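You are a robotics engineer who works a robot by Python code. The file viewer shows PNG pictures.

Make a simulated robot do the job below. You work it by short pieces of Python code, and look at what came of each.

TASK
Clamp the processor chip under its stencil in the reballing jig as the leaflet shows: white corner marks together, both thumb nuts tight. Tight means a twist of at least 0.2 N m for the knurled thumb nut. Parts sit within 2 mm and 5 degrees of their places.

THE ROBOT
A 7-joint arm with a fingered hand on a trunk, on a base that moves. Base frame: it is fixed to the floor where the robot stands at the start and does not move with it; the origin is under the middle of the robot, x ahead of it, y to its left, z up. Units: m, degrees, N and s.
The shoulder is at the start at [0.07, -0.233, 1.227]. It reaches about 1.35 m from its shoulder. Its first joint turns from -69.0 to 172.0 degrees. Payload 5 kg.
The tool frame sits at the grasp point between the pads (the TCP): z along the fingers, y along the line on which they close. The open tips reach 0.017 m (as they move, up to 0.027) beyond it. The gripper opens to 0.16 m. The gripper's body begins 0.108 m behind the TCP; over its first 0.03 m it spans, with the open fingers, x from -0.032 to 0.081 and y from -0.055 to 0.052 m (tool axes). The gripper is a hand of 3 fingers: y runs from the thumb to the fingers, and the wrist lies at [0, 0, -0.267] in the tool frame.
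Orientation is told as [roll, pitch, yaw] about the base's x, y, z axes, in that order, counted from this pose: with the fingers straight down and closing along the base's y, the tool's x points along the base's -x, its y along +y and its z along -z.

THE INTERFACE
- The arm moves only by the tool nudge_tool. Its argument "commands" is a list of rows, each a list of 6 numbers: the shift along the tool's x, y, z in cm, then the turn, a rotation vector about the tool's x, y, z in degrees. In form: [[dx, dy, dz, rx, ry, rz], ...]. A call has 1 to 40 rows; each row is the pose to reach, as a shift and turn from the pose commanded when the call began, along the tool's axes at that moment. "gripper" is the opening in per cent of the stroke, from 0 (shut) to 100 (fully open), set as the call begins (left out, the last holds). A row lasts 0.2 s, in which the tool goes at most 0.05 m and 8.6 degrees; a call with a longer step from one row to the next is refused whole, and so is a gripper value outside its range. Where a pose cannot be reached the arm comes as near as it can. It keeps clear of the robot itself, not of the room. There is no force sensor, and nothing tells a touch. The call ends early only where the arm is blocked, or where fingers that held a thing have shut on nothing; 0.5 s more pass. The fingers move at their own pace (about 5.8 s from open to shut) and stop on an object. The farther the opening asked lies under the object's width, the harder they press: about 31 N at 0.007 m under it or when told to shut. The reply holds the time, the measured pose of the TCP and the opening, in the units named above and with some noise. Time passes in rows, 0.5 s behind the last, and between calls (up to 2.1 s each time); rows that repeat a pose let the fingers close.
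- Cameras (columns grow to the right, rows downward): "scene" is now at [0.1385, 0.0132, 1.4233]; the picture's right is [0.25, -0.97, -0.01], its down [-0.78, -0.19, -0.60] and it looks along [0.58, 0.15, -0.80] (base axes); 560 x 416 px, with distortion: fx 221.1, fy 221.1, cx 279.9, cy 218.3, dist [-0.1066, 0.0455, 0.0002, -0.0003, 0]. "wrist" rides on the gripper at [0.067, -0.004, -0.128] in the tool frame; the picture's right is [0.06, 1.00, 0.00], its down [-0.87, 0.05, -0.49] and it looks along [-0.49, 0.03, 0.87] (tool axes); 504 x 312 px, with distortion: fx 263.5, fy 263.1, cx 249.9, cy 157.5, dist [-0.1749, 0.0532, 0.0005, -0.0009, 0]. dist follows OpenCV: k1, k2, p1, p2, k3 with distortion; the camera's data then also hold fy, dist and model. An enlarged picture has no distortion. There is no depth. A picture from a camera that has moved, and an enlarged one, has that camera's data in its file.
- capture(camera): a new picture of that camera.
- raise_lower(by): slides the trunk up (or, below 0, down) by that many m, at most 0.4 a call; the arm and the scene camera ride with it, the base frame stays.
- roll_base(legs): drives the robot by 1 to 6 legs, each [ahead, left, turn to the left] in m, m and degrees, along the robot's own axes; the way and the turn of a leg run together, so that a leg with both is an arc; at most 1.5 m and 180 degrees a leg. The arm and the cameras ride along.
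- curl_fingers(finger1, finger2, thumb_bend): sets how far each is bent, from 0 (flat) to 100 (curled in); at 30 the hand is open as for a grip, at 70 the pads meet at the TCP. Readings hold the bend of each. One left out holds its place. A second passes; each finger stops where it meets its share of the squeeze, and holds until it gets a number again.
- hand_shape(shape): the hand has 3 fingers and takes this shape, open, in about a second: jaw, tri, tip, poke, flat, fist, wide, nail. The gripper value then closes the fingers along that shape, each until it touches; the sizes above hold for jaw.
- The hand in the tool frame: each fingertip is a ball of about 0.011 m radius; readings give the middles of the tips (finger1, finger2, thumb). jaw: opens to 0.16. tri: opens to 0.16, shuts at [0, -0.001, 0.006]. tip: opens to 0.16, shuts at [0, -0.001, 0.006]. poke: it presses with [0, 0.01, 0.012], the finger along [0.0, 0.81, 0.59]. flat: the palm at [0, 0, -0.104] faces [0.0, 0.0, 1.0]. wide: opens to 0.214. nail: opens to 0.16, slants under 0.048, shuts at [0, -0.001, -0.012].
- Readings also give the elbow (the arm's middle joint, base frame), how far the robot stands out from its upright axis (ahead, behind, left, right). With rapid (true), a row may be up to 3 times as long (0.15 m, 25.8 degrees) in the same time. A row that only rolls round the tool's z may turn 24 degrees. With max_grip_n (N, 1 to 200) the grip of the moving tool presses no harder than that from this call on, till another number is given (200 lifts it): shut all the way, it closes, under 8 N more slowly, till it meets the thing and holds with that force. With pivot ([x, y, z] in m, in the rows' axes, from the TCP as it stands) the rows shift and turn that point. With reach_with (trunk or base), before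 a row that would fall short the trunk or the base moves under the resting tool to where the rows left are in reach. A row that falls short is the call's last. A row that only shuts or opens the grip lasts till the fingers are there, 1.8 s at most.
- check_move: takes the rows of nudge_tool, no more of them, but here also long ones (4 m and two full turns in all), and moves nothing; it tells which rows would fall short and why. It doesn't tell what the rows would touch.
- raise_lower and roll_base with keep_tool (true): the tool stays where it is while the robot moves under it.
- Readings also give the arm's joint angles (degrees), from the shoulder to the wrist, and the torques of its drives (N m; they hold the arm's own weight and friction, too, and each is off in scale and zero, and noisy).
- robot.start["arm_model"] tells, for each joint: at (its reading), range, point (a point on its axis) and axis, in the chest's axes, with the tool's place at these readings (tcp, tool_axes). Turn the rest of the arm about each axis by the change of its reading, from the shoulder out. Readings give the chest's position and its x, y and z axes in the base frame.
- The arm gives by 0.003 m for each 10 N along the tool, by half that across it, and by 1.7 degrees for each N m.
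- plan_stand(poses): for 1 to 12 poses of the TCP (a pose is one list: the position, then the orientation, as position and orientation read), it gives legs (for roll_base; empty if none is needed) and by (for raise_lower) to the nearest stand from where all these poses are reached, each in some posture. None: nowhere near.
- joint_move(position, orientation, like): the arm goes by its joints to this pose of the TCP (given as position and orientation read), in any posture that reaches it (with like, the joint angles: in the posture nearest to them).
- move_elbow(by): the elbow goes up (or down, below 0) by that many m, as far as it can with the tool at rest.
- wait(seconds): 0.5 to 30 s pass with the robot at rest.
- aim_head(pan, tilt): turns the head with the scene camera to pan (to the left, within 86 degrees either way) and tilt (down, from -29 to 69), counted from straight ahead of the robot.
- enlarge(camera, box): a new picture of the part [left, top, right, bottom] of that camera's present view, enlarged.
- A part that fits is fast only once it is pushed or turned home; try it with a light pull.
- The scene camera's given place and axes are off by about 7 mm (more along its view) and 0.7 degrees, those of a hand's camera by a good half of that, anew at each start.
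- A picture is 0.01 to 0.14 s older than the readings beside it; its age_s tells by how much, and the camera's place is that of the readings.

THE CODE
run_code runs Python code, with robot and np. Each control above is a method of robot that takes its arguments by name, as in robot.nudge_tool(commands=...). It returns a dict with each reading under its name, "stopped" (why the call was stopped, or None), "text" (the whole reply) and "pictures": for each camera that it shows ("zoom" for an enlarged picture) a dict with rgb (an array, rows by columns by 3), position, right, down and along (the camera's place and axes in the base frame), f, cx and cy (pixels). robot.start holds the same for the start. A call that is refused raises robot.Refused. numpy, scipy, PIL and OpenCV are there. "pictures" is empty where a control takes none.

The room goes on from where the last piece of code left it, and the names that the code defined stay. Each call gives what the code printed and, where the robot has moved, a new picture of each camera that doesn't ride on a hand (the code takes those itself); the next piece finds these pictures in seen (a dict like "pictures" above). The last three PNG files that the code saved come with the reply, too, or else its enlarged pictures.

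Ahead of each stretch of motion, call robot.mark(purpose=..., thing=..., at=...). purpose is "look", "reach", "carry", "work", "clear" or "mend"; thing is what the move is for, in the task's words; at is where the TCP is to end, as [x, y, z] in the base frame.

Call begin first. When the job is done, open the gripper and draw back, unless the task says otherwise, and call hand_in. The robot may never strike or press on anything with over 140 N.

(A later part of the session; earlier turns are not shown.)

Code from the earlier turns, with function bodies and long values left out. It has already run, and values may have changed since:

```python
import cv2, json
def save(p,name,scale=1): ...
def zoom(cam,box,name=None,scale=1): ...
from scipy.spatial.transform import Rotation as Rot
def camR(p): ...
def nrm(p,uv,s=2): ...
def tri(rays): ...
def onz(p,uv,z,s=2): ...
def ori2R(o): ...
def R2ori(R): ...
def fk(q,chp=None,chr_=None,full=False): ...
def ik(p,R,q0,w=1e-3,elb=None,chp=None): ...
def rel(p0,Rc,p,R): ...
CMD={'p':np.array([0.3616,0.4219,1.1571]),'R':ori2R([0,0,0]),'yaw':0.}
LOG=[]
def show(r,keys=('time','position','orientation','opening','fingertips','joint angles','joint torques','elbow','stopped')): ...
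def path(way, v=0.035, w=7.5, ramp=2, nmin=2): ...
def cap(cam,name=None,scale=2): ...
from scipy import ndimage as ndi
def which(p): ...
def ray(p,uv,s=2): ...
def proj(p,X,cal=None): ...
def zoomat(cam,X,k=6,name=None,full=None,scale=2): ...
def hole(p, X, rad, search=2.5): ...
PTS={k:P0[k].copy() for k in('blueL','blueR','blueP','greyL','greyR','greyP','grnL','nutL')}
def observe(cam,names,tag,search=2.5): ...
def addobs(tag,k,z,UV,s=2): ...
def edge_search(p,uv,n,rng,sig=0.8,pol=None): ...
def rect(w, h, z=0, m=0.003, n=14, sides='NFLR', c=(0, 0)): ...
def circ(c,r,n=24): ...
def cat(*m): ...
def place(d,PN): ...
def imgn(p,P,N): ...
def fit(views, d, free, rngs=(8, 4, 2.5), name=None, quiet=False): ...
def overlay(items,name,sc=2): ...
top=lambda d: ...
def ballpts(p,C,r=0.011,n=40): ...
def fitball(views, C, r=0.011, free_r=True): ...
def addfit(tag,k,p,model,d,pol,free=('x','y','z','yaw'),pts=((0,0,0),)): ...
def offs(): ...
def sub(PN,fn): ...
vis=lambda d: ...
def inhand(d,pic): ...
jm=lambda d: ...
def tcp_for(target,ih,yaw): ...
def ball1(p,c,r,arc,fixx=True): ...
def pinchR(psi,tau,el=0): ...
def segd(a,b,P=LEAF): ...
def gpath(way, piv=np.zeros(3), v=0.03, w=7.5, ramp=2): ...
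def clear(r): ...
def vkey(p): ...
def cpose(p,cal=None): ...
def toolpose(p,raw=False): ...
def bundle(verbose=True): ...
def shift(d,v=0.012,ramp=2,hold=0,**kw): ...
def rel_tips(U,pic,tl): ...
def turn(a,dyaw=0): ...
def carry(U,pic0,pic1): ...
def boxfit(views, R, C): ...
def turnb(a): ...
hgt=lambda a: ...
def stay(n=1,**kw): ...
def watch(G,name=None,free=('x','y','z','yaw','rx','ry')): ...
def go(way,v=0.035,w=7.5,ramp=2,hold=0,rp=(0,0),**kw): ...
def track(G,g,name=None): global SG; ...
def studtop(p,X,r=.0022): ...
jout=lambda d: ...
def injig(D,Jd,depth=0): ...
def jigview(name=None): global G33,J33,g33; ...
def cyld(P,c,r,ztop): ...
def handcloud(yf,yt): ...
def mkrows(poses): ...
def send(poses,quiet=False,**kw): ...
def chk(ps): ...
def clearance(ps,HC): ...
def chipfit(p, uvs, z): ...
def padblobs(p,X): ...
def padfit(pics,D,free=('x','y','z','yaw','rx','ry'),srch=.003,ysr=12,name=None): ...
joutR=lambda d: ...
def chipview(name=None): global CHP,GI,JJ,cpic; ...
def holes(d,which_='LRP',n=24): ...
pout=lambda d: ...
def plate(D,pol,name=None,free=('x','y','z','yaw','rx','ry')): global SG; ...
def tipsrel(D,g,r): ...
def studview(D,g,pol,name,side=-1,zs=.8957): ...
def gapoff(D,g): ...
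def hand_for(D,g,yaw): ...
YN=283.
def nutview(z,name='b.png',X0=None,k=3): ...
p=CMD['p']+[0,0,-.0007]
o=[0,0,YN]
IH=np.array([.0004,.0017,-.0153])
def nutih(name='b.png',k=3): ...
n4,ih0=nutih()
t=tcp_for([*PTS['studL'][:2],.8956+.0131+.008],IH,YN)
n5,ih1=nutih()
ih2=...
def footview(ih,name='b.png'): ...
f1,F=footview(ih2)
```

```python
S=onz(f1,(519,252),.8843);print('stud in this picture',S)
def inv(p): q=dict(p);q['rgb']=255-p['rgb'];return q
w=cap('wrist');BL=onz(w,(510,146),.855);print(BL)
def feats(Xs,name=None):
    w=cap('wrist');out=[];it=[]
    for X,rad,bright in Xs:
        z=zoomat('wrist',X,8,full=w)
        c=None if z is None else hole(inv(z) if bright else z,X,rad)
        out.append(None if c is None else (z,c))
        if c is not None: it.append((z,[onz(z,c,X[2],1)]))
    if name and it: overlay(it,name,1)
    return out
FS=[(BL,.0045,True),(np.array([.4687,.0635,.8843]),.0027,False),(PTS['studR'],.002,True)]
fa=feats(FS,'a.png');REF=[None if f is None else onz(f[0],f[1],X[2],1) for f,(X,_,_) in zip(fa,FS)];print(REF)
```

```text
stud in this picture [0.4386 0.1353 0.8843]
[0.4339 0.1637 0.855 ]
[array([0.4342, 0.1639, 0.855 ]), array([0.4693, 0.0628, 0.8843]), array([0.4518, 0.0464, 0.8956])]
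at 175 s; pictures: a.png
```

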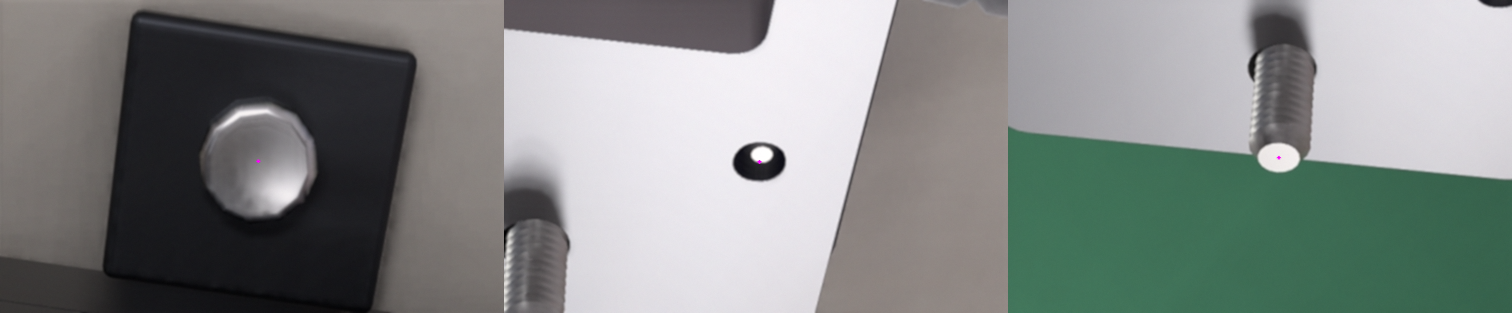

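```python
d0=np.array([.00115,-.0003,0])
FS=[(R_-d0,rad,b) for R_,(_,rad,b) in zip(REF,FS)]
def locate(FS,name=None):
    fa=feats(FS,name);A=np.zeros((3,3));b=np.zeros(3);L=[]
    for f,(X,_,_) in zip(fa,FS):
        if f is None: continue
        o,d=ray(f[0],f[1],1);d=d/np.linalg.norm(d);P=np.eye(3)-np.outer(d,d);A+=P;b+=P@(X-o);L.append((P,X-o));z=f[0]
    if not L: print('no features');return toolpose(cap('wrist'))
    t=np.linalg.solve(A+.01*np.eye(3),b);p9,R9=toolpose(z)
    print('n',len(L),'corr mm',(t*1e3).round(1),'res',[round(float(np.linalg.norm(P@(v-t)))*1e3,2) for P,v in L],'tool',p9+t,R2ori(R9).round(2))
    return p9+t,R9
p9,R9=locate(FS);NB=p9+R9@(ih2+[0,0,.013]);e=np.array([*PTS['studL'][:2],.8956+.0015])-NB;print(NB,e)
r=shift(e,v=.003,ramp=1)
p9,R9=locate(FS,'a.png');n7,ih3=nutih();NB=p9+R9@(ih3+[0,0,.013]);print('nut bottom - stud tip',((NB-[*PTS['studL'][:2],.8956])*1e3).round(2))
```

```text
n 3 corr mm [-1.2  0.3  0. ] res [0.02, 0.01, 0.01] tool [0.4345 0.1329 0.9004] [ -0.09  -0.24 -77.12]
[0.4361 0.1337 0.9027] [ 0.0013  0.0018 -0.0056]
cmd [0.4372 0.1366 0.8958] [  0.   0. 283.]
time=175.9; position=[0.4374, 0.1355, 0.8974]; orientation=[-0.1, -0.1, -77.1]; opening=0.0151; fingertips=[[0.0156, 0.0154, -0.0123], [-0.0151, 0.0162, -0.0114], [-0.0003, -0.021, -0.0137]]; joint angles=[128.4, -4.9, -119.0, 130.0, -43.0, 11.5, -153.4]; joint torques=[37.7, 13.52, 8.07, -7.04, -0.28, -0.15, -0.16]; elbow=[0.5208, -0.1499, 1.5578]; stopped=None
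n 2 corr mm [-1.5 -0.2 -0.2] res [0.03, 0.02] tool [0.4361 0.1346 0.8949] [ -0.03  -0.21 -77.15]
nut in hand [  0.41   1.77 -15.3 ] px [250.4139 156.6426]
nut bottom - stud tip [ 0.29 -0.1   1.6 ]
at 176 s; pictures: scene, a.png, b.png
```

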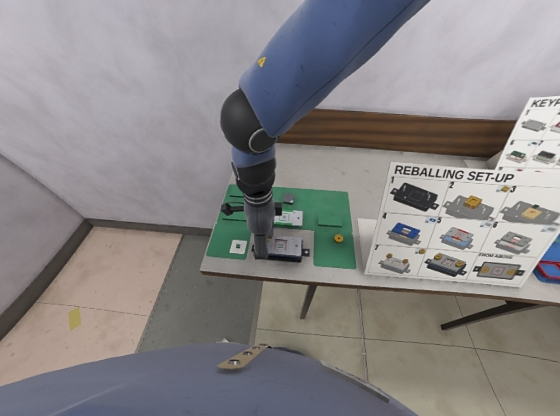

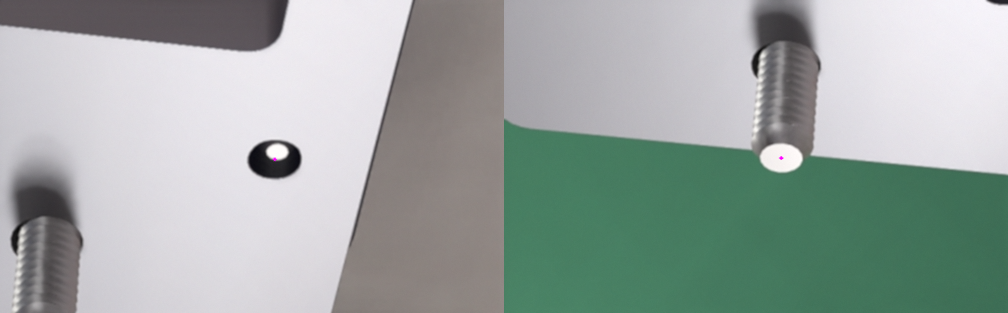

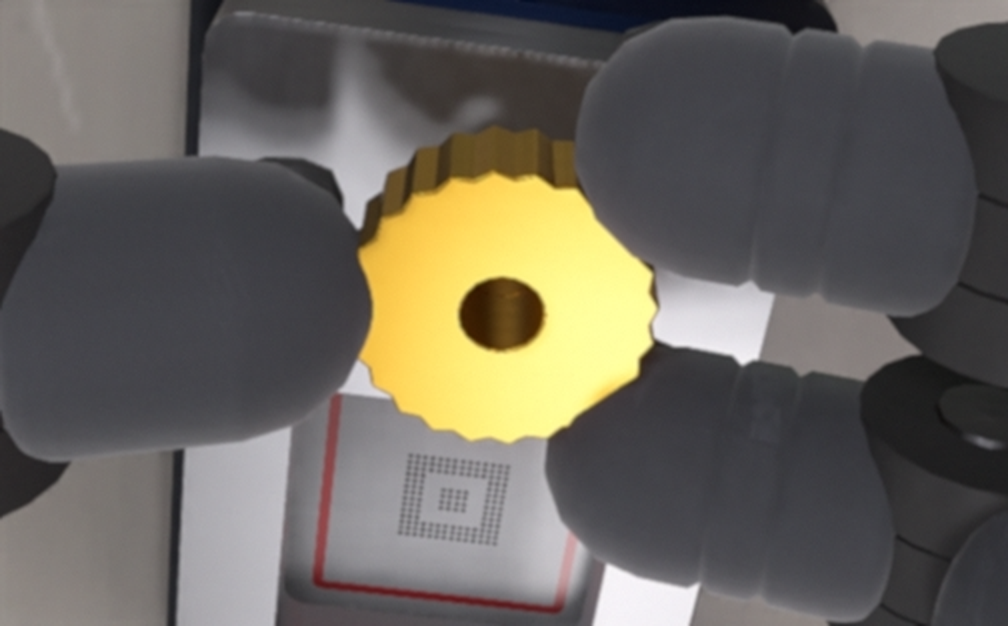

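```python
def state(stud='studL',name='b.png'):
    p9,R9=locate(FS);n,ih=nutih(name)
    if ih is None: return p9,R9,None
    NB=p9+R9@(ih+[0,0,.013]);print('nut bottom - stud tip',((NB-[*PTS[stud][:2],.8956])*1e3).round(2));return p9,R9,ih
r=shift([-.0001,0,-.0048],v=.002,ramp=1)
p9,R9,ih=state()
```

```text
cmd [0.4371 0.1366 0.891 ] [  0.   0. 283.]
time=176.9; position=[0.438, 0.136, 0.8916]; orientation=[0.0, -0.1, -77.1]; opening=0.0151; fingertips=[[0.0156, 0.0154, -0.0123], [-0.0151, 0.0162, -0.0114], [-0.0003, -0.021, -0.0137]]; joint angles=[127.9, -5.2, -119.2, 129.8, -43.0, 11.0, -153.4]; joint torques=[37.96, 14.18, 8.8, -6.82, -0.36, -0.27, -0.12]; elbow=[0.5206, -0.1509, 1.5529]; stopped=None
n 2 corr mm [-2.2  0.6 -0.8] res [0.04, 0.03] tool [0.4364 0.1353 0.8901] [ -0.06  -0.23 -77.15]
nut in hand [  0.37   1.72 -15.3 ] px [250.1062 156.8284]
nut bottom - stud tip [ 0.51  0.52 -3.25]
at 177 s; pictures: scene, b.png
```

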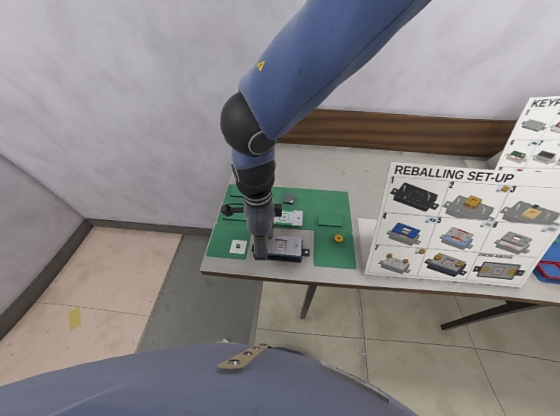

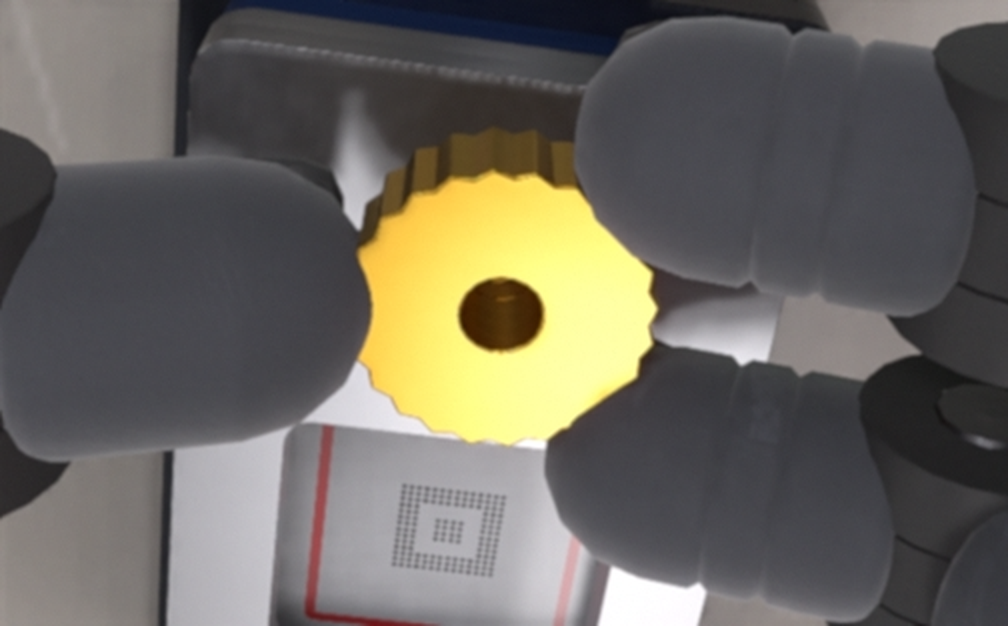

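```python
r=shift([-.0004,-.0004,-.003],v=.002,ramp=0)
p9,R9,ih=state()
```

```text
cmd [0.4367 0.1362 0.888 ] [  0.   0. 283.]
time=177.6; position=[0.4374, 0.135, 0.8889]; orientation=[0.0, -0.1, -77.1]; opening=0.015; fingertips=[[0.0156, 0.0154, -0.0123], [-0.0151, 0.0162, -0.0114], [-0.0003, -0.021, -0.0137]]; joint angles=[127.7, -5.3, -119.4, 129.8, -43.0, 10.7, -153.4]; joint torques=[38.43, 13.81, 7.94, -6.41, -0.4, -0.11, -0.1]; elbow=[0.5239, -0.1478, 1.5511]; stopped=None
n 2 corr mm [-1.  -0.1  0.2] res [0.02, 0.03] tool [0.4361 0.1347 0.8874] [ -0.09  -0.1  -77.09]
nut in hand [  0.46   1.74 -15.3 ] px [250.2786 156.3914]
nut bottom - stud tip [ 0.21 -0.06 -5.85]
at 178 s; pictures: scene, b.png
```

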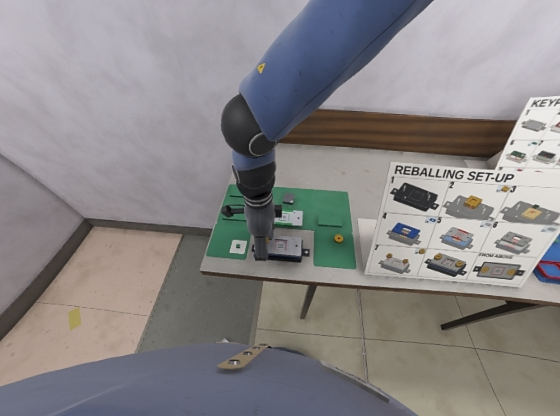

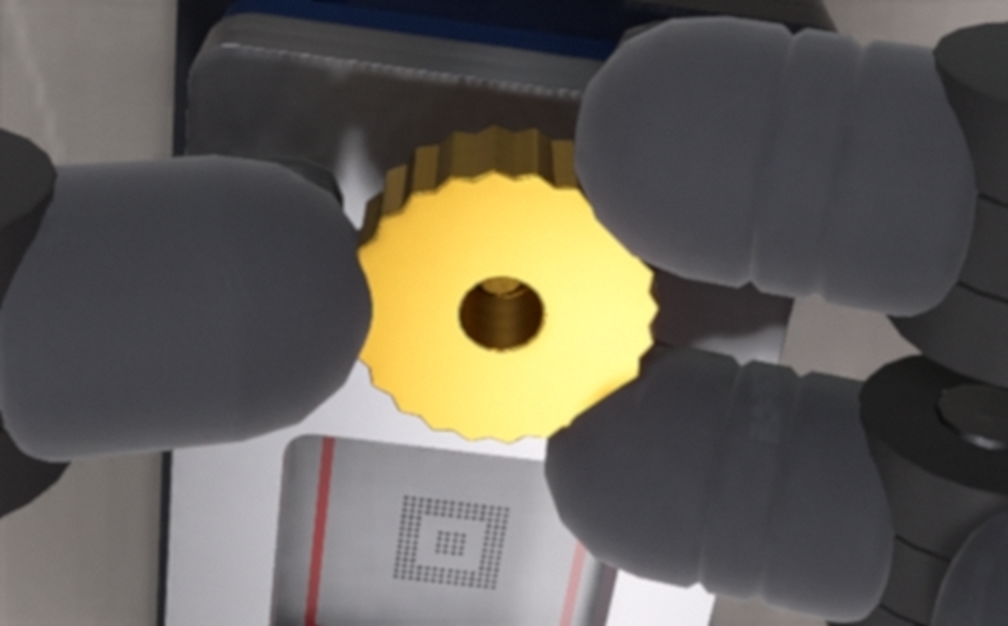

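```python
r=shift([0,0,-.0027],v=.002,ramp=0)
p9,R9,ih=state();z=zoom('wrist',[218,144,274,179],'a.png',2)
```

```text
cmd [0.4367 0.1362 0.8853] [  0.   0. 283.]
time=178.3; position=[0.4384, 0.1347, 0.886]; orientation=[0.0, -0.1, -77.1]; opening=0.015; fingertips=[[0.0156, 0.0154, -0.0123], [-0.0151, 0.0162, -0.0114], [0.001, -0.0221, -0.0141]]; joint angles=[127.4, -5.3, -119.6, 129.8, -43.0, 10.4, -153.5]; joint torques=[37.0, 13.43, 7.41, -8.01, -0.47, -0.28, -0.16]; elbow=[0.5226, -0.1453, 1.548]; stopped=None
n 2 corr mm [-0.7  0.6 -0.4] res [0.03, 0.02] tool [0.4363 0.1343 0.885 ] [  0.01  -0.13 -77.16]
no hole
at 178 s; pictures: scene, b.png, a.png
```

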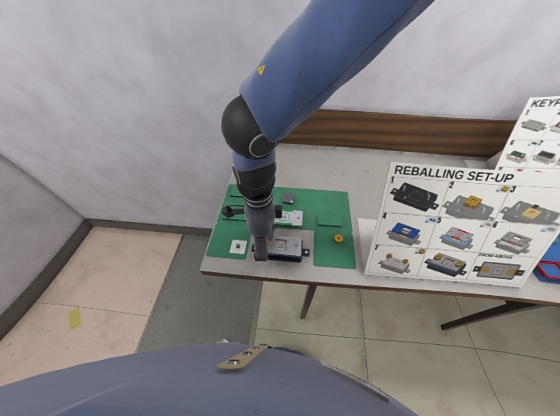

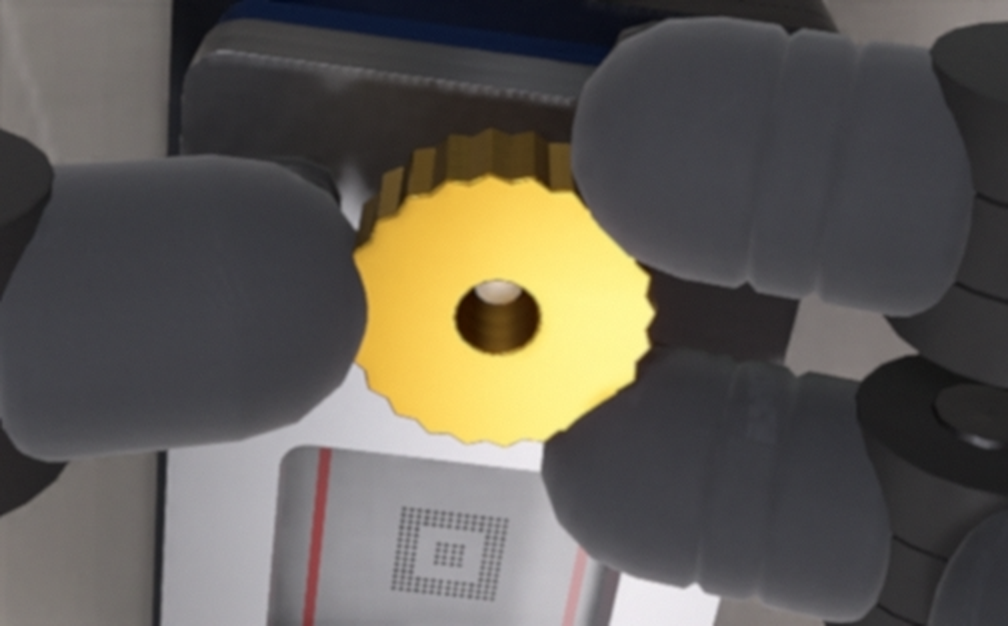

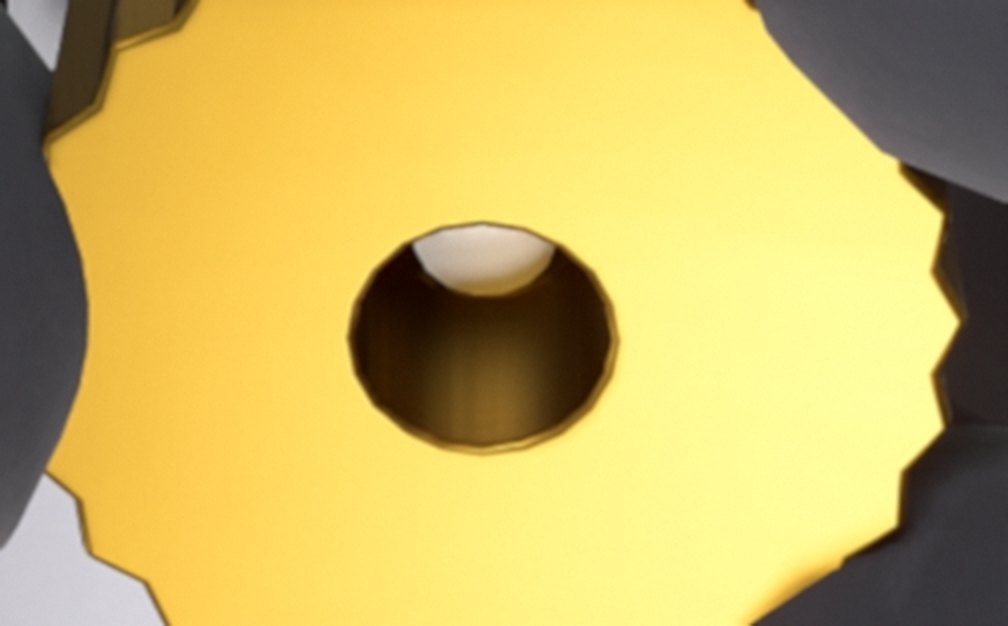

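```python
PIV=np.array([.0002,.0011,0])
def prof(total,w=22,ramp=2):
    n=1
    while True:
        k=np.arange(n);sp=np.minimum(1,np.minimum(k+1,n-k)/(ramp+1))
        if sp.sum()*w>=abs(total):break
        n+=1
    return np.cumsum(sp)/sp.sum()
def spin(deg,dz=0.,w=22,ramp=2,pre=0,test=False,**kw):
    # deg>0: clockwise from above
    f=np.r_[np.zeros(pre),prof(deg,w,ramp)];rows=[[0,0,float(-dz*100*a),0,0,float(deg*a)] for a in f]
    if test: print(robot.check_move(commands=rows)['text']);return
    r=robot.nudge_tool(commands=rows,pivot=[float(x) for x in PIV],**kw)
    c=CMD['p']+CMD['R']@(PIV+[0,0,-dz]);CMD['R']=CMD['R']@Rot.from_euler('z',deg,degrees=True).as_matrix();CMD['yaw']-=deg;CMD['p']=c-CMD['R']@PIV
    LOG.append((CMD['p'].copy(),[0,0,CMD['yaw']],{k:v for k,v in r.items() if k!='pictures'}))
    print('cmd',CMD['p'],round(CMD['yaw'],2));show(r)
    if r['stopped']: print('STOPPED',r['text']);raise RuntimeError('stopped')
    return r
spin(320,-.0009,test=True)
robot.mark(purpose='work',thing='thumb nut (left)',at=[0.4375,0.1356,0.8845])
try:
    r=spin(320,-.0009,w=18,ramp=3)
    z=zoom('wrist',[218,144,274,179],'a.png',2);n=zoom('wrist',[162,110,330,214],'b.png',2);s=zoomat('scene',PTS['studL'],9,'c.png')
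except robot.Refused as e: print('refused',e)
```

```text
every row is in reach
fingertips at the last pose, as now bent (base frame): [[0.435, 0.157, 0.897], [0.459, 0.139, 0.897], [0.424, 0.118, 0.899]]
cmd [0.4373 0.1356 0.8844] -37.0
time=182.9; position=[0.4376, 0.1348, 0.8859]; orientation=[0.0, -0.3, -37.4]; opening=0.014; fingertips=[[0.0156, 0.0154, -0.0123], [-0.0149, 0.0158, -0.0121], [0.0, -0.021, -0.0143]]; joint angles=[112.0, 0.9, -106.3, 129.1, -64.9, 7.1, 164.0]; joint torques=[41.97, 8.73, 12.66, -7.2, 0.37, -1.16, -0.07]; elbow=[0.5928, -0.206, 1.4269]; stopped=None
at 183 s; pictures: scene, a.png, b.png, c.png
```

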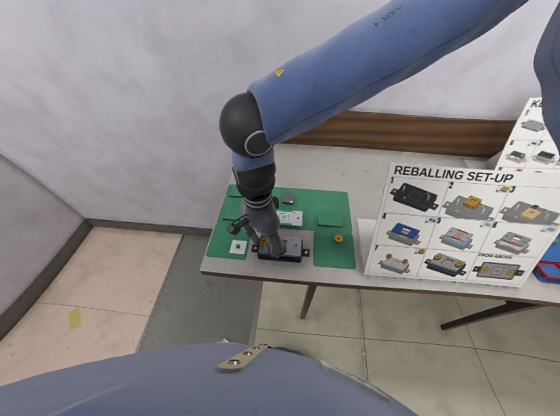

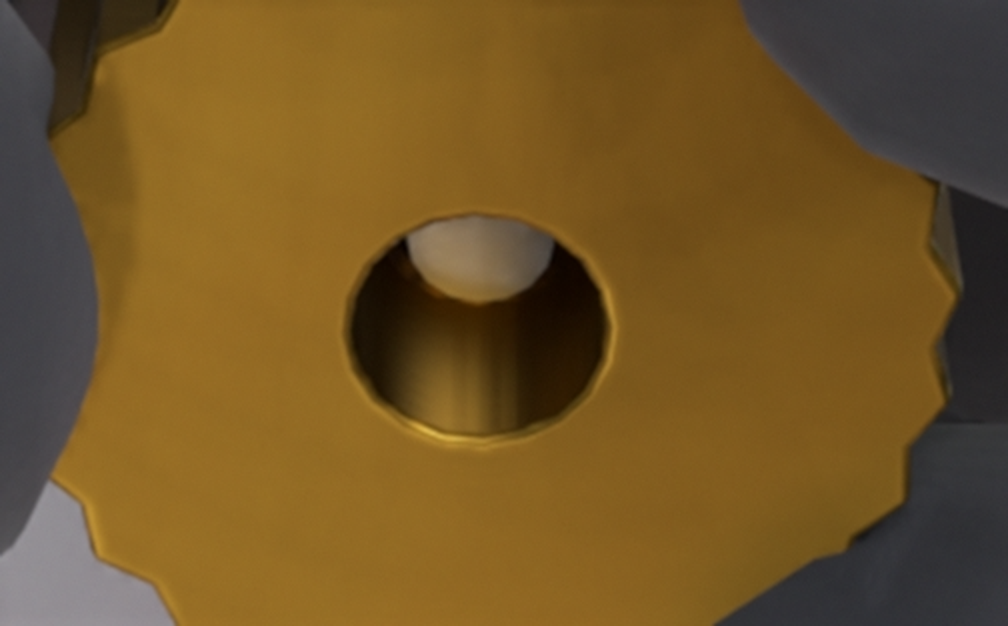

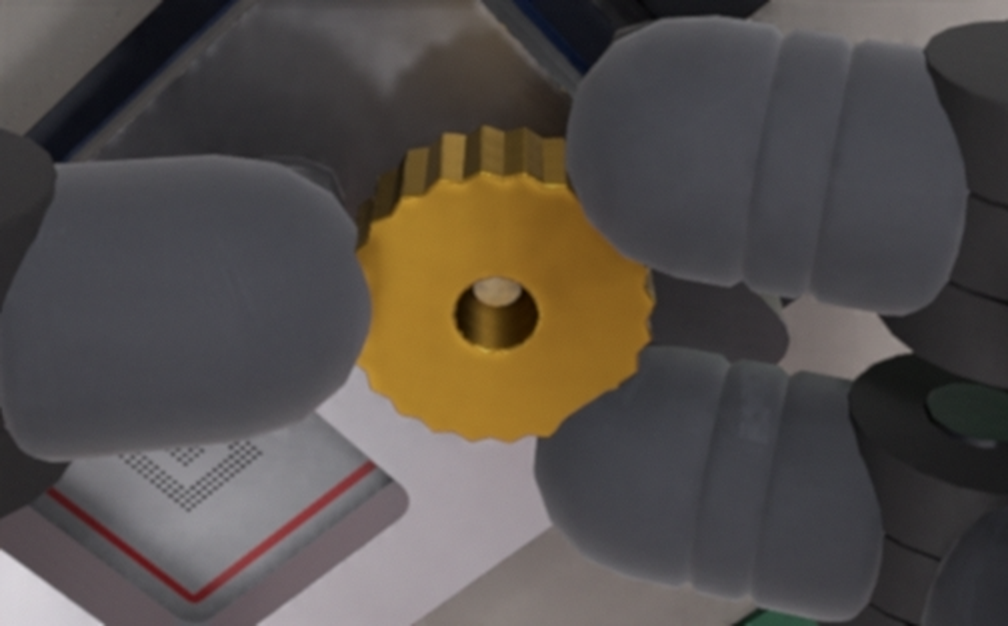

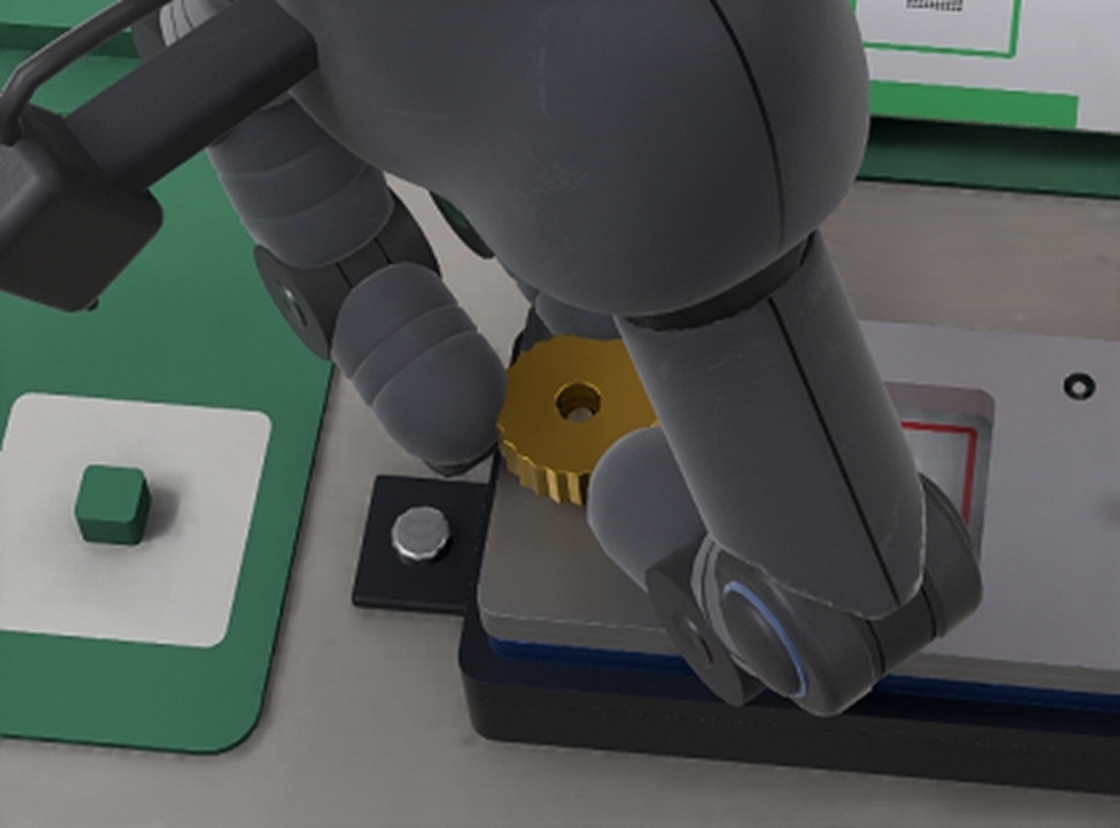

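```python
clear(r)
r=spin(-315,-.0004,w=23.5,ramp=1,pre=1,gripper=16);clear(r)
p9,R9=locate(FS);n=zoom('wrist',[162,110,330,214],'b.png',2);z=zoom('wrist',[218,144,274,179],'a.png',2)
print('stud in hand',((np.array([*PTS['studL'][:2],.9])-p9)@R9*1e3).round(2))
```

```text
forearm axis to leaflet 0.211
cmd [0.4367 0.1363 0.884 ] 278.0
time=187.6; position=[0.4385, 0.1359, 0.8841]; orientation=[0.1, 0.1, -82.0]; opening=0.0255; fingertips=[[0.0143, 0.0224, -0.0117], [-0.0146, 0.0228, -0.0124], [-0.0005, -0.025, -0.0133]]; joint angles=[127.0, -5.4, -119.7, 129.8, -43.0, 9.9, -148.6]; joint torques=[37.49, 13.78, 9.04, -6.53, -0.46, 0.06, -0.17]; elbow=[0.5216, -0.1464, 1.5466]; stopped=None
forearm axis to leaflet 0.267
n 3 corr mm [-1.9  1.2 -0.5] res [0.04, 0.05, 0.01] tool [0.4361 0.1355 0.8831] [  0.06   0.05 -82.01]
stud in hand [ -0.14   1.39 -16.89]
at 188 s; pictures: scene, b.png, a.png
```

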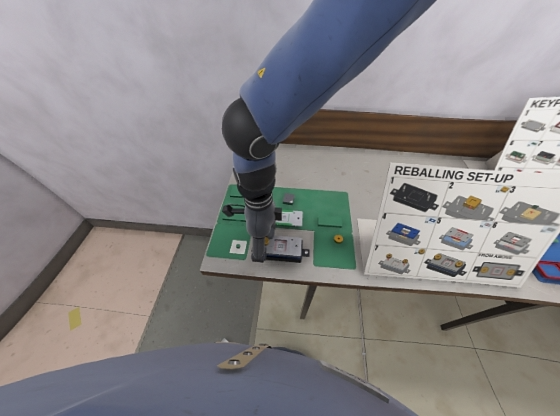

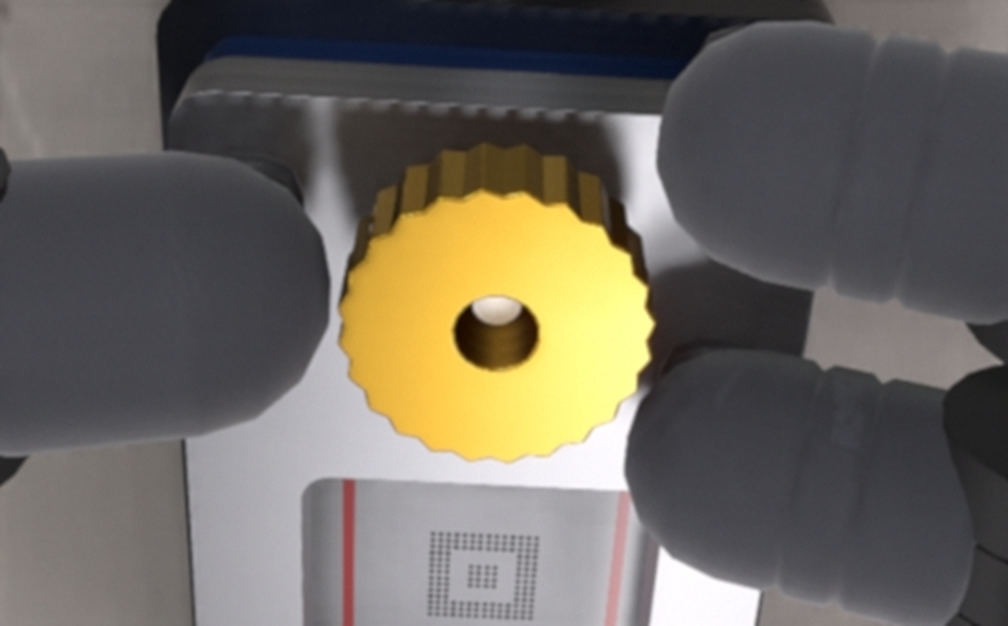

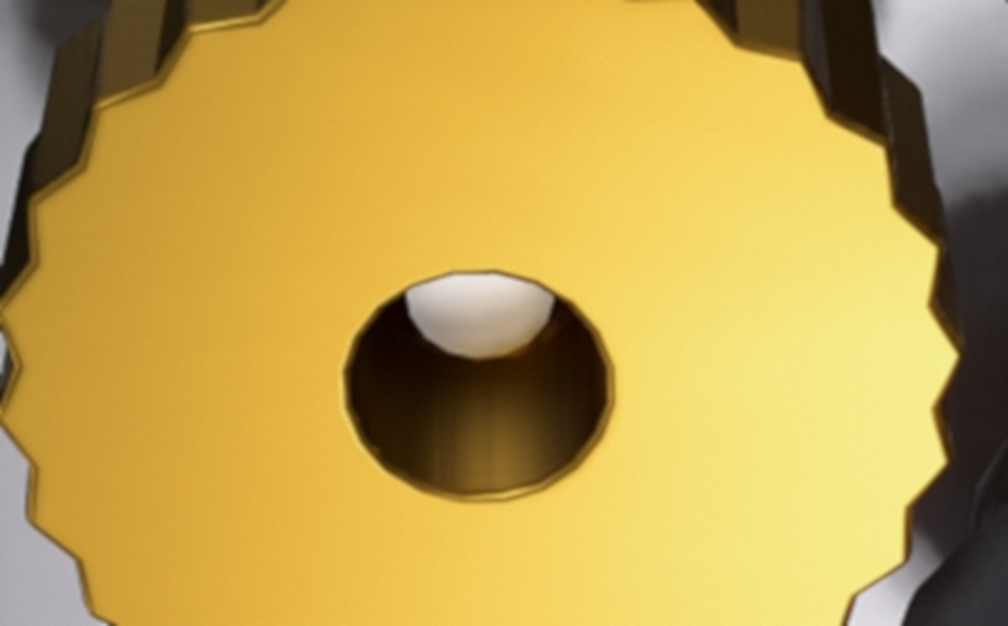

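```python
def spin(deg,dz=0.,w=22,ramp=2,pre=0,z0=0.,test=False,**kw):
    f=np.r_[np.zeros(pre),prof(deg,w,ramp)];rows=[[0,0,float(-(z0+dz*a)*100),0,0,float(deg*a)] for a in f]
    if test: print(robot.check_move(commands=rows)['text']);return
    r=robot.nudge_tool(commands=rows,pivot=[float(x) for x in PIV],**kw)
    c=CMD['p']+CMD['R']@(PIV+[0,0,-dz-z0]);CMD['R']=CMD['R']@Rot.from_euler('z',deg,degrees=True).as_matrix();CMD['yaw']-=deg;CMD['p']=c-CMD['R']@PIV
    LOG.append((CMD['p'].copy(),[0,0,CMD['yaw']],{k:v for k,v in r.items() if k!='pictures'}))
    print('cmd',CMD['p'],round(CMD['yaw'],2));show(r)
    if r['stopped']: print('STOPPED',r['text']);raise RuntimeError('stopped')
    return r
NB_=[212,140,284,185]
z1=zoom('wrist',NB_)
r=spin(318,-.0007,w=22,ramp=2,pre=3,z0=.0007,gripper=0)
z2=zoom('wrist',NB_,'a.png',2)
if abs(r['joint torques'][6]+.12)<.2:
    r=spin(-334,.0007,w=23.5,ramp=1,pre=1,gripper=16)
    r=spin(334,-.0007,w=22,ramp=2,pre=1,gripper=0)
    z3=zoom('wrist',NB_,'b.png',2)
s=zoomat('scene',PTS['studL'],9,'c.png')
```

```text
cmd [0.4372 0.1357 0.884 ] -40.0
time=192.9; position=[0.4366, 0.1349, 0.8851]; orientation=[0.2, -0.2, -40.1]; opening=0.0122; fingertips=[[0.015, 0.0141, -0.0116], [-0.015, 0.0158, -0.011], [0.0001, -0.0206, -0.013]]; joint angles=[111.9, 0.9, -106.5, 129.3, -64.6, 6.8, 166.8]; joint torques=[42.66, 7.76, 10.91, -4.54, -0.98, 0.26, -0.15]; elbow=[0.5945, -0.2044, 1.429]; stopped=None
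cmd [0.4368 0.136  0.8847] 294.0
time=197.8; position=[0.4367, 0.1348, 0.8856]; orientation=[0.2, 0.1, -65.7]; opening=0.0252; fingertips=[[0.0143, 0.0234, -0.0123], [-0.0146, 0.0231, -0.011], [-0.0002, -0.0246, -0.0127]]; joint angles=[128.2, -5.8, -120.5, 130.0, -41.6, 10.0, -164.7]; joint torques=[37.39, 14.36, 7.32, -6.47, -0.29, -0.05, -0.09]; elbow=[0.5177, -0.1432, 1.5543]; stopped=None
cmd [0.4372 0.1357 0.884 ] -40.0
time=202.9; position=[0.4369, 0.1345, 0.8851]; orientation=[0.2, -0.2, -40.1]; opening=0.0121; fingertips=[[0.0149, 0.0154, -0.0115], [-0.0153, 0.0159, -0.0108], [0.0002, -0.0207, -0.0137]]; joint angles=[111.9, 0.9, -106.3, 129.3, -64.9, 6.8, 166.9]; joint torques=[42.43, 8.41, 11.5, -4.95, -0.59, -0.06, -0.41]; elbow=[0.5959, -0.2049, 1.4269]; stopped=None
at 203 s; pictures: scene, a.png, b.png, c.png
```

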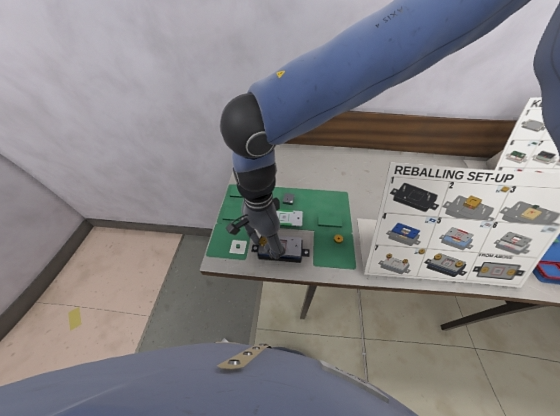

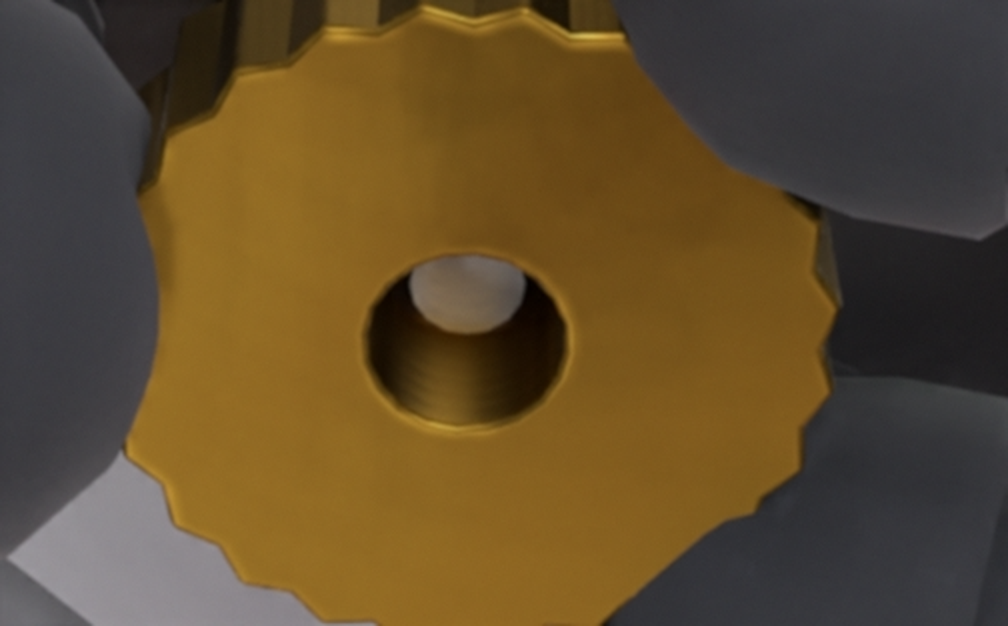

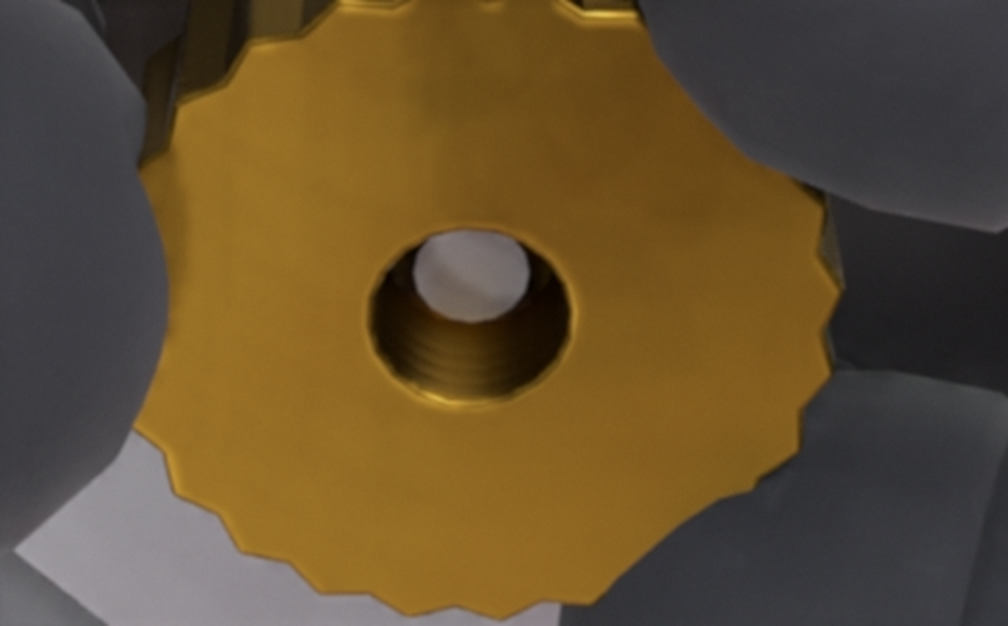

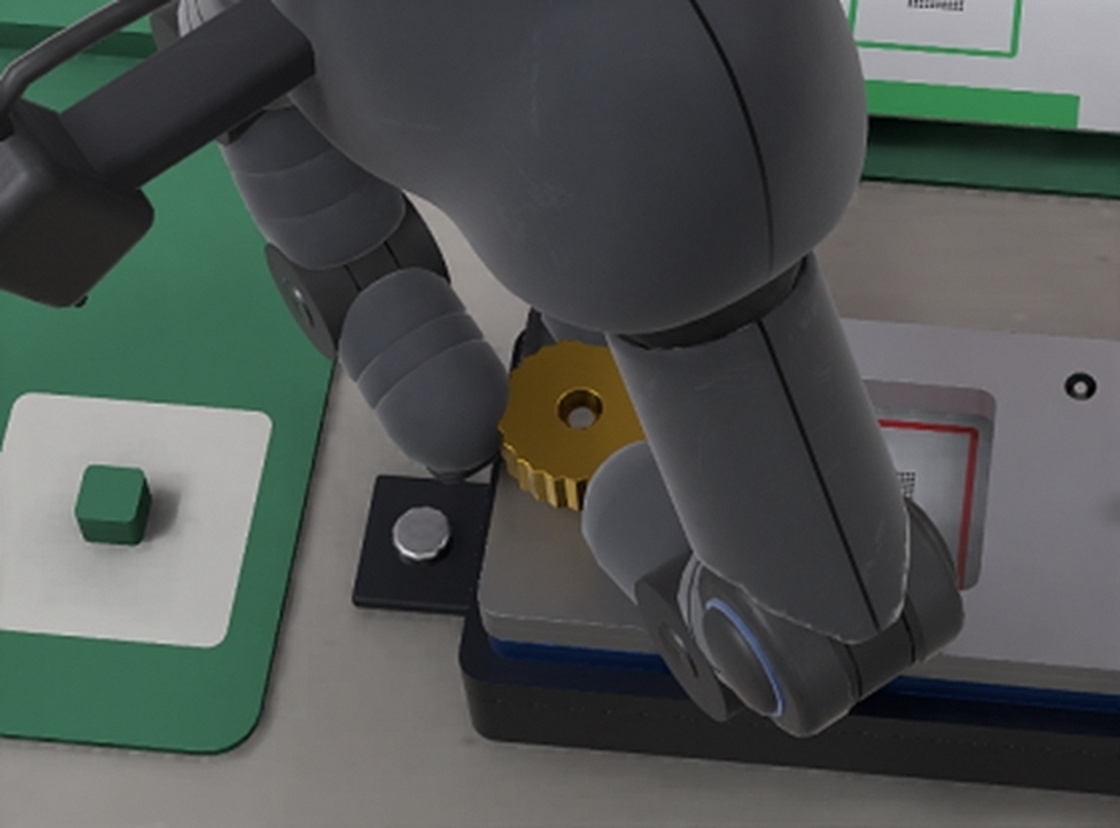

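```python
print([robot.capture(camera='wrist').get('joint torques') for _ in range(3)])
r=spin(-334,.0007,w=23.5,ramp=1,pre=1,gripper=16)
z4=zoom('wrist',NB_,'a.png',2);p9,R9=locate(FS)
r=spin(334,-.0007,w=22,ramp=2,pre=1,gripper=0)
z5=zoom('wrist',NB_,'b.png',2)
s=zoomat('scene',PTS['studL'],9,'c.png')
```

```text
[None, None, None]
cmd [0.4368 0.136  0.8847] 294.0
time=208.0; position=[0.4371, 0.1354, 0.8855]; orientation=[0.1, -0.2, -65.9]; opening=0.026; fingertips=[[0.0146, 0.0245, -0.0112], [-0.0145, 0.022, -0.0115], [0.001, -0.0245, -0.0125]]; joint angles=[127.9, -5.9, -120.1, 129.9, -42.2, 10.1, -164.4]; joint torques=[37.4, 13.63, 8.11, -6.47, -0.55, -0.05, -0.11]; elbow=[0.5228, -0.1443, 1.5536]; stopped=None
n 3 corr mm [-1.2 -0.8  0.7] res [0.01, 0.11, 0.1] tool [0.4365 0.1349 0.8835] [  0.35  -0.23 -65.82]
cmd [0.4372 0.1357 0.884 ] -40.0
time=213.2; position=[0.4371, 0.1352, 0.8847]; orientation=[0.1, 0.0, -40.1]; opening=0.0122; fingertips=[[0.0149, 0.0139, -0.0112], [-0.014, 0.0145, -0.0103], [-0.0005, -0.0218, -0.0133]]; joint angles=[111.9, 1.0, -106.3, 129.2, -64.8, 7.0, 166.9]; joint torques=[43.56, 8.93, 11.27, -6.13, -1.31, -0.35, -0.2]; elbow=[0.594, -0.205, 1.429]; stopped=None
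at 213 s; pictures: scene, a.png, b.png, c.png
```

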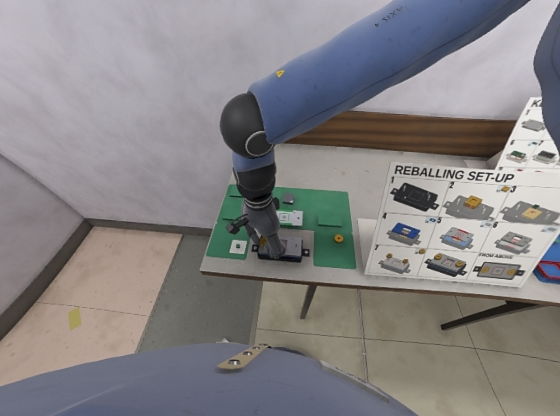

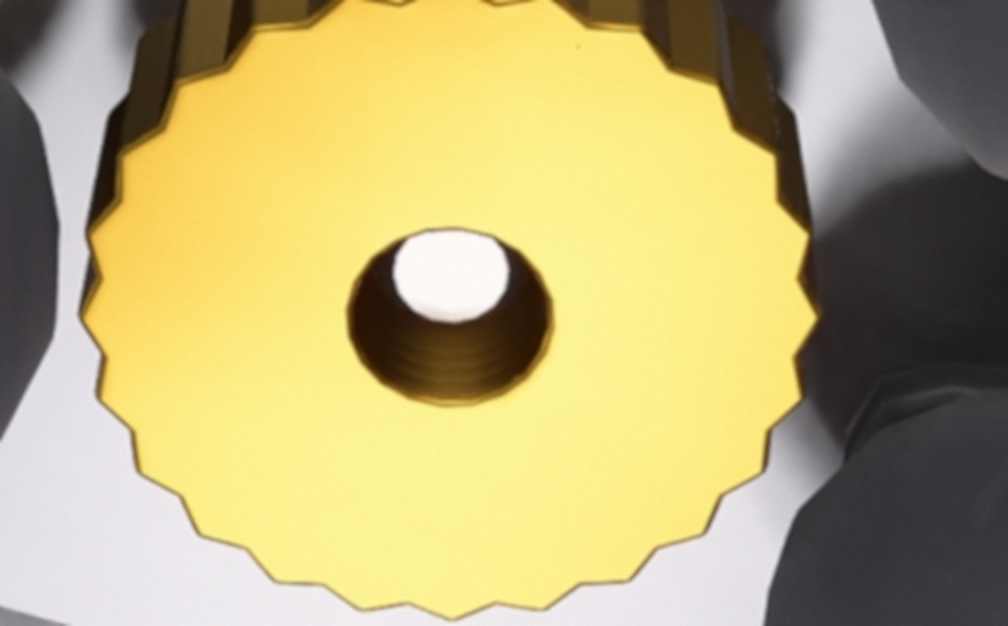

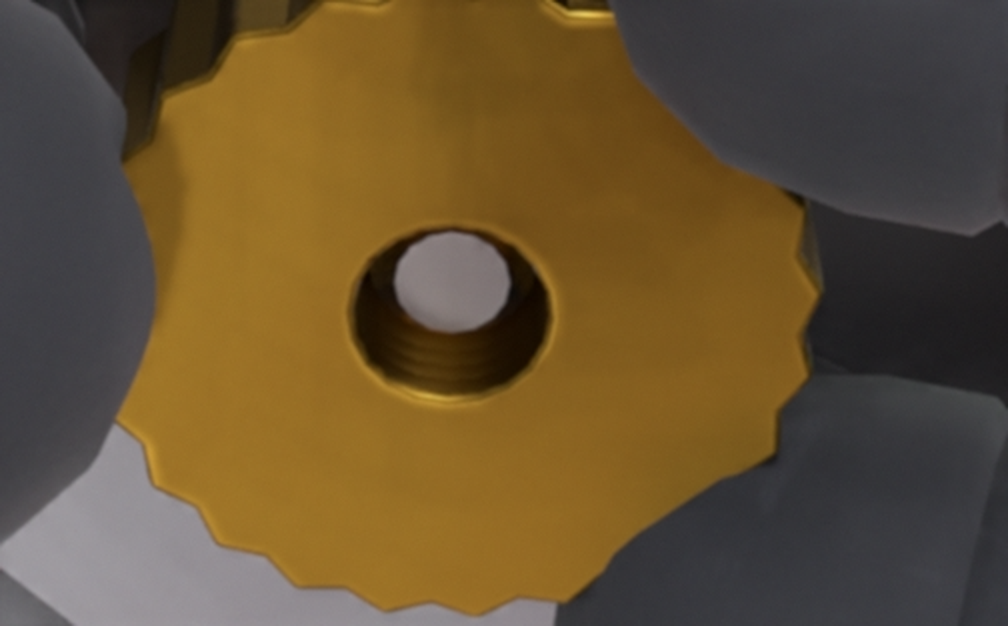

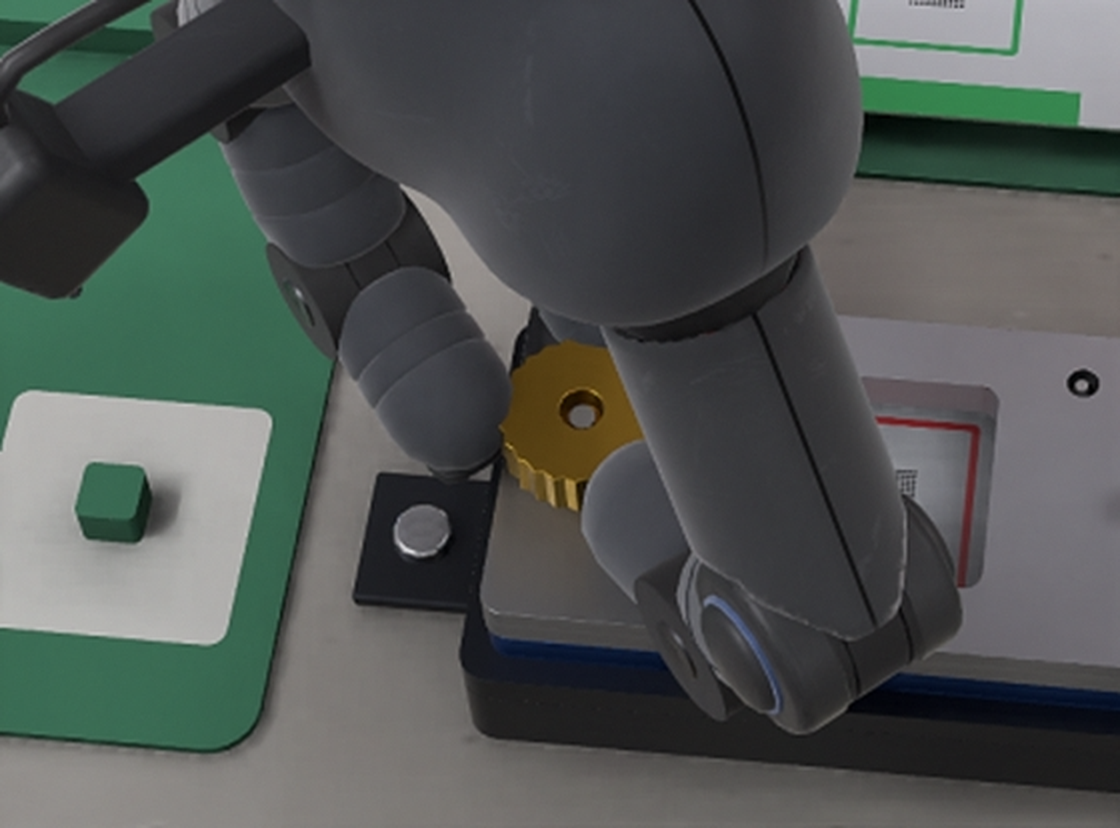

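```python
def knurl(z,zt=-.0148,name=None):
    p9,R9=toolpose(z);im=z['rgb'].astype(float);G=ndi.gaussian_filter(im[...,0]-im[...,2],1)
    yy,xx=np.mgrid[:G.shape[0],:G.shape[1]];rr=np.hypot(xx-230,(yy-160)/.87);lv=np.median(G[(rr>85)&(rr<130)])
    M=G>lv*.72;lab,n=ndi.label(M);M=lab==np.bincount(lab[M]).argmax();H=ndi.binary_fill_holes(M)&~M;lab,n=ndi.label(H);H=lab==np.bincount(lab[H]).argmax()
    cs=cv2.findContours(H.astype(np.uint8),cv2.RETR_EXTERNAL,cv2.CHAIN_APPROX_NONE)[0][0];el=cv2.fitEllipse(cv2.convexHull(cs));c=np.array(el[0])
    o,d=ray(z,c,1);o=(o-p9)@R9;d=d@R9;ih=o+d*(zt-o[2])/d[2]
    a=np.radians(np.arange(170,230,.5));rs=np.arange(.0110,.0145,.00005)
    P=ih+np.stack([np.cos(a)[:,None]*rs,np.sin(a)[:,None]*rs,0*a[:,None]*rs],2);uv=proj(z,p9+P.reshape(-1,3)@R9.T)
    V=ndi.map_coordinates(G,[uv[:,1],uv[:,0]],order=1,mode='nearest').reshape(len(a),-1);R_=rs[0]+(V>lv*.5).sum(1)*.00005
    co=np.linalg.lstsq(np.stack([np.cos(24*a),np.sin(24*a),0*a+1,a-a.mean(),(a-a.mean())**2],1),R_,rcond=None)[0]
    ph=np.degrees(np.arctan2(co[1],co[0]))/24
    print('centre px',c.round(1),'ih',(ih*1e3).round(2),'R %.2f amp %.2f phase %.1f'%(co[2]*1e3,np.hypot(*co[:2])*1e3,ph));return ph
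for z in (z2,z3,z4,z5): knurl(z)
T7=[l[2]['joint torques'][6] for l in LOG if 'joint torques' in l[2] and abs(l[1][0])<5 and abs(l[1][1])<5];print(len(T7),np.mean(T7),np.std(T7))
```

```text
centre px [232.8 169.7] ih [ -1.11   1.75 -14.8 ] R 13.12 amp 0.23 phase 5.7
centre px [234.8 156.7] ih [ -0.06   1.83 -14.8 ] R 12.70 amp 0.26 phase 6.6
centre px [224.2 156.3] ih [ -0.07   1.09 -14.8 ] R 12.66 amp 0.25 phase -3.8
centre px [225.1 155.5] ih [ -0.01   1.15 -14.8 ] R 12.60 amp 0.26 phase -7.3
90 -0.11699999999999999 0.06251133230596406
at 213 s; pictures: none, as the robot has not moved
```

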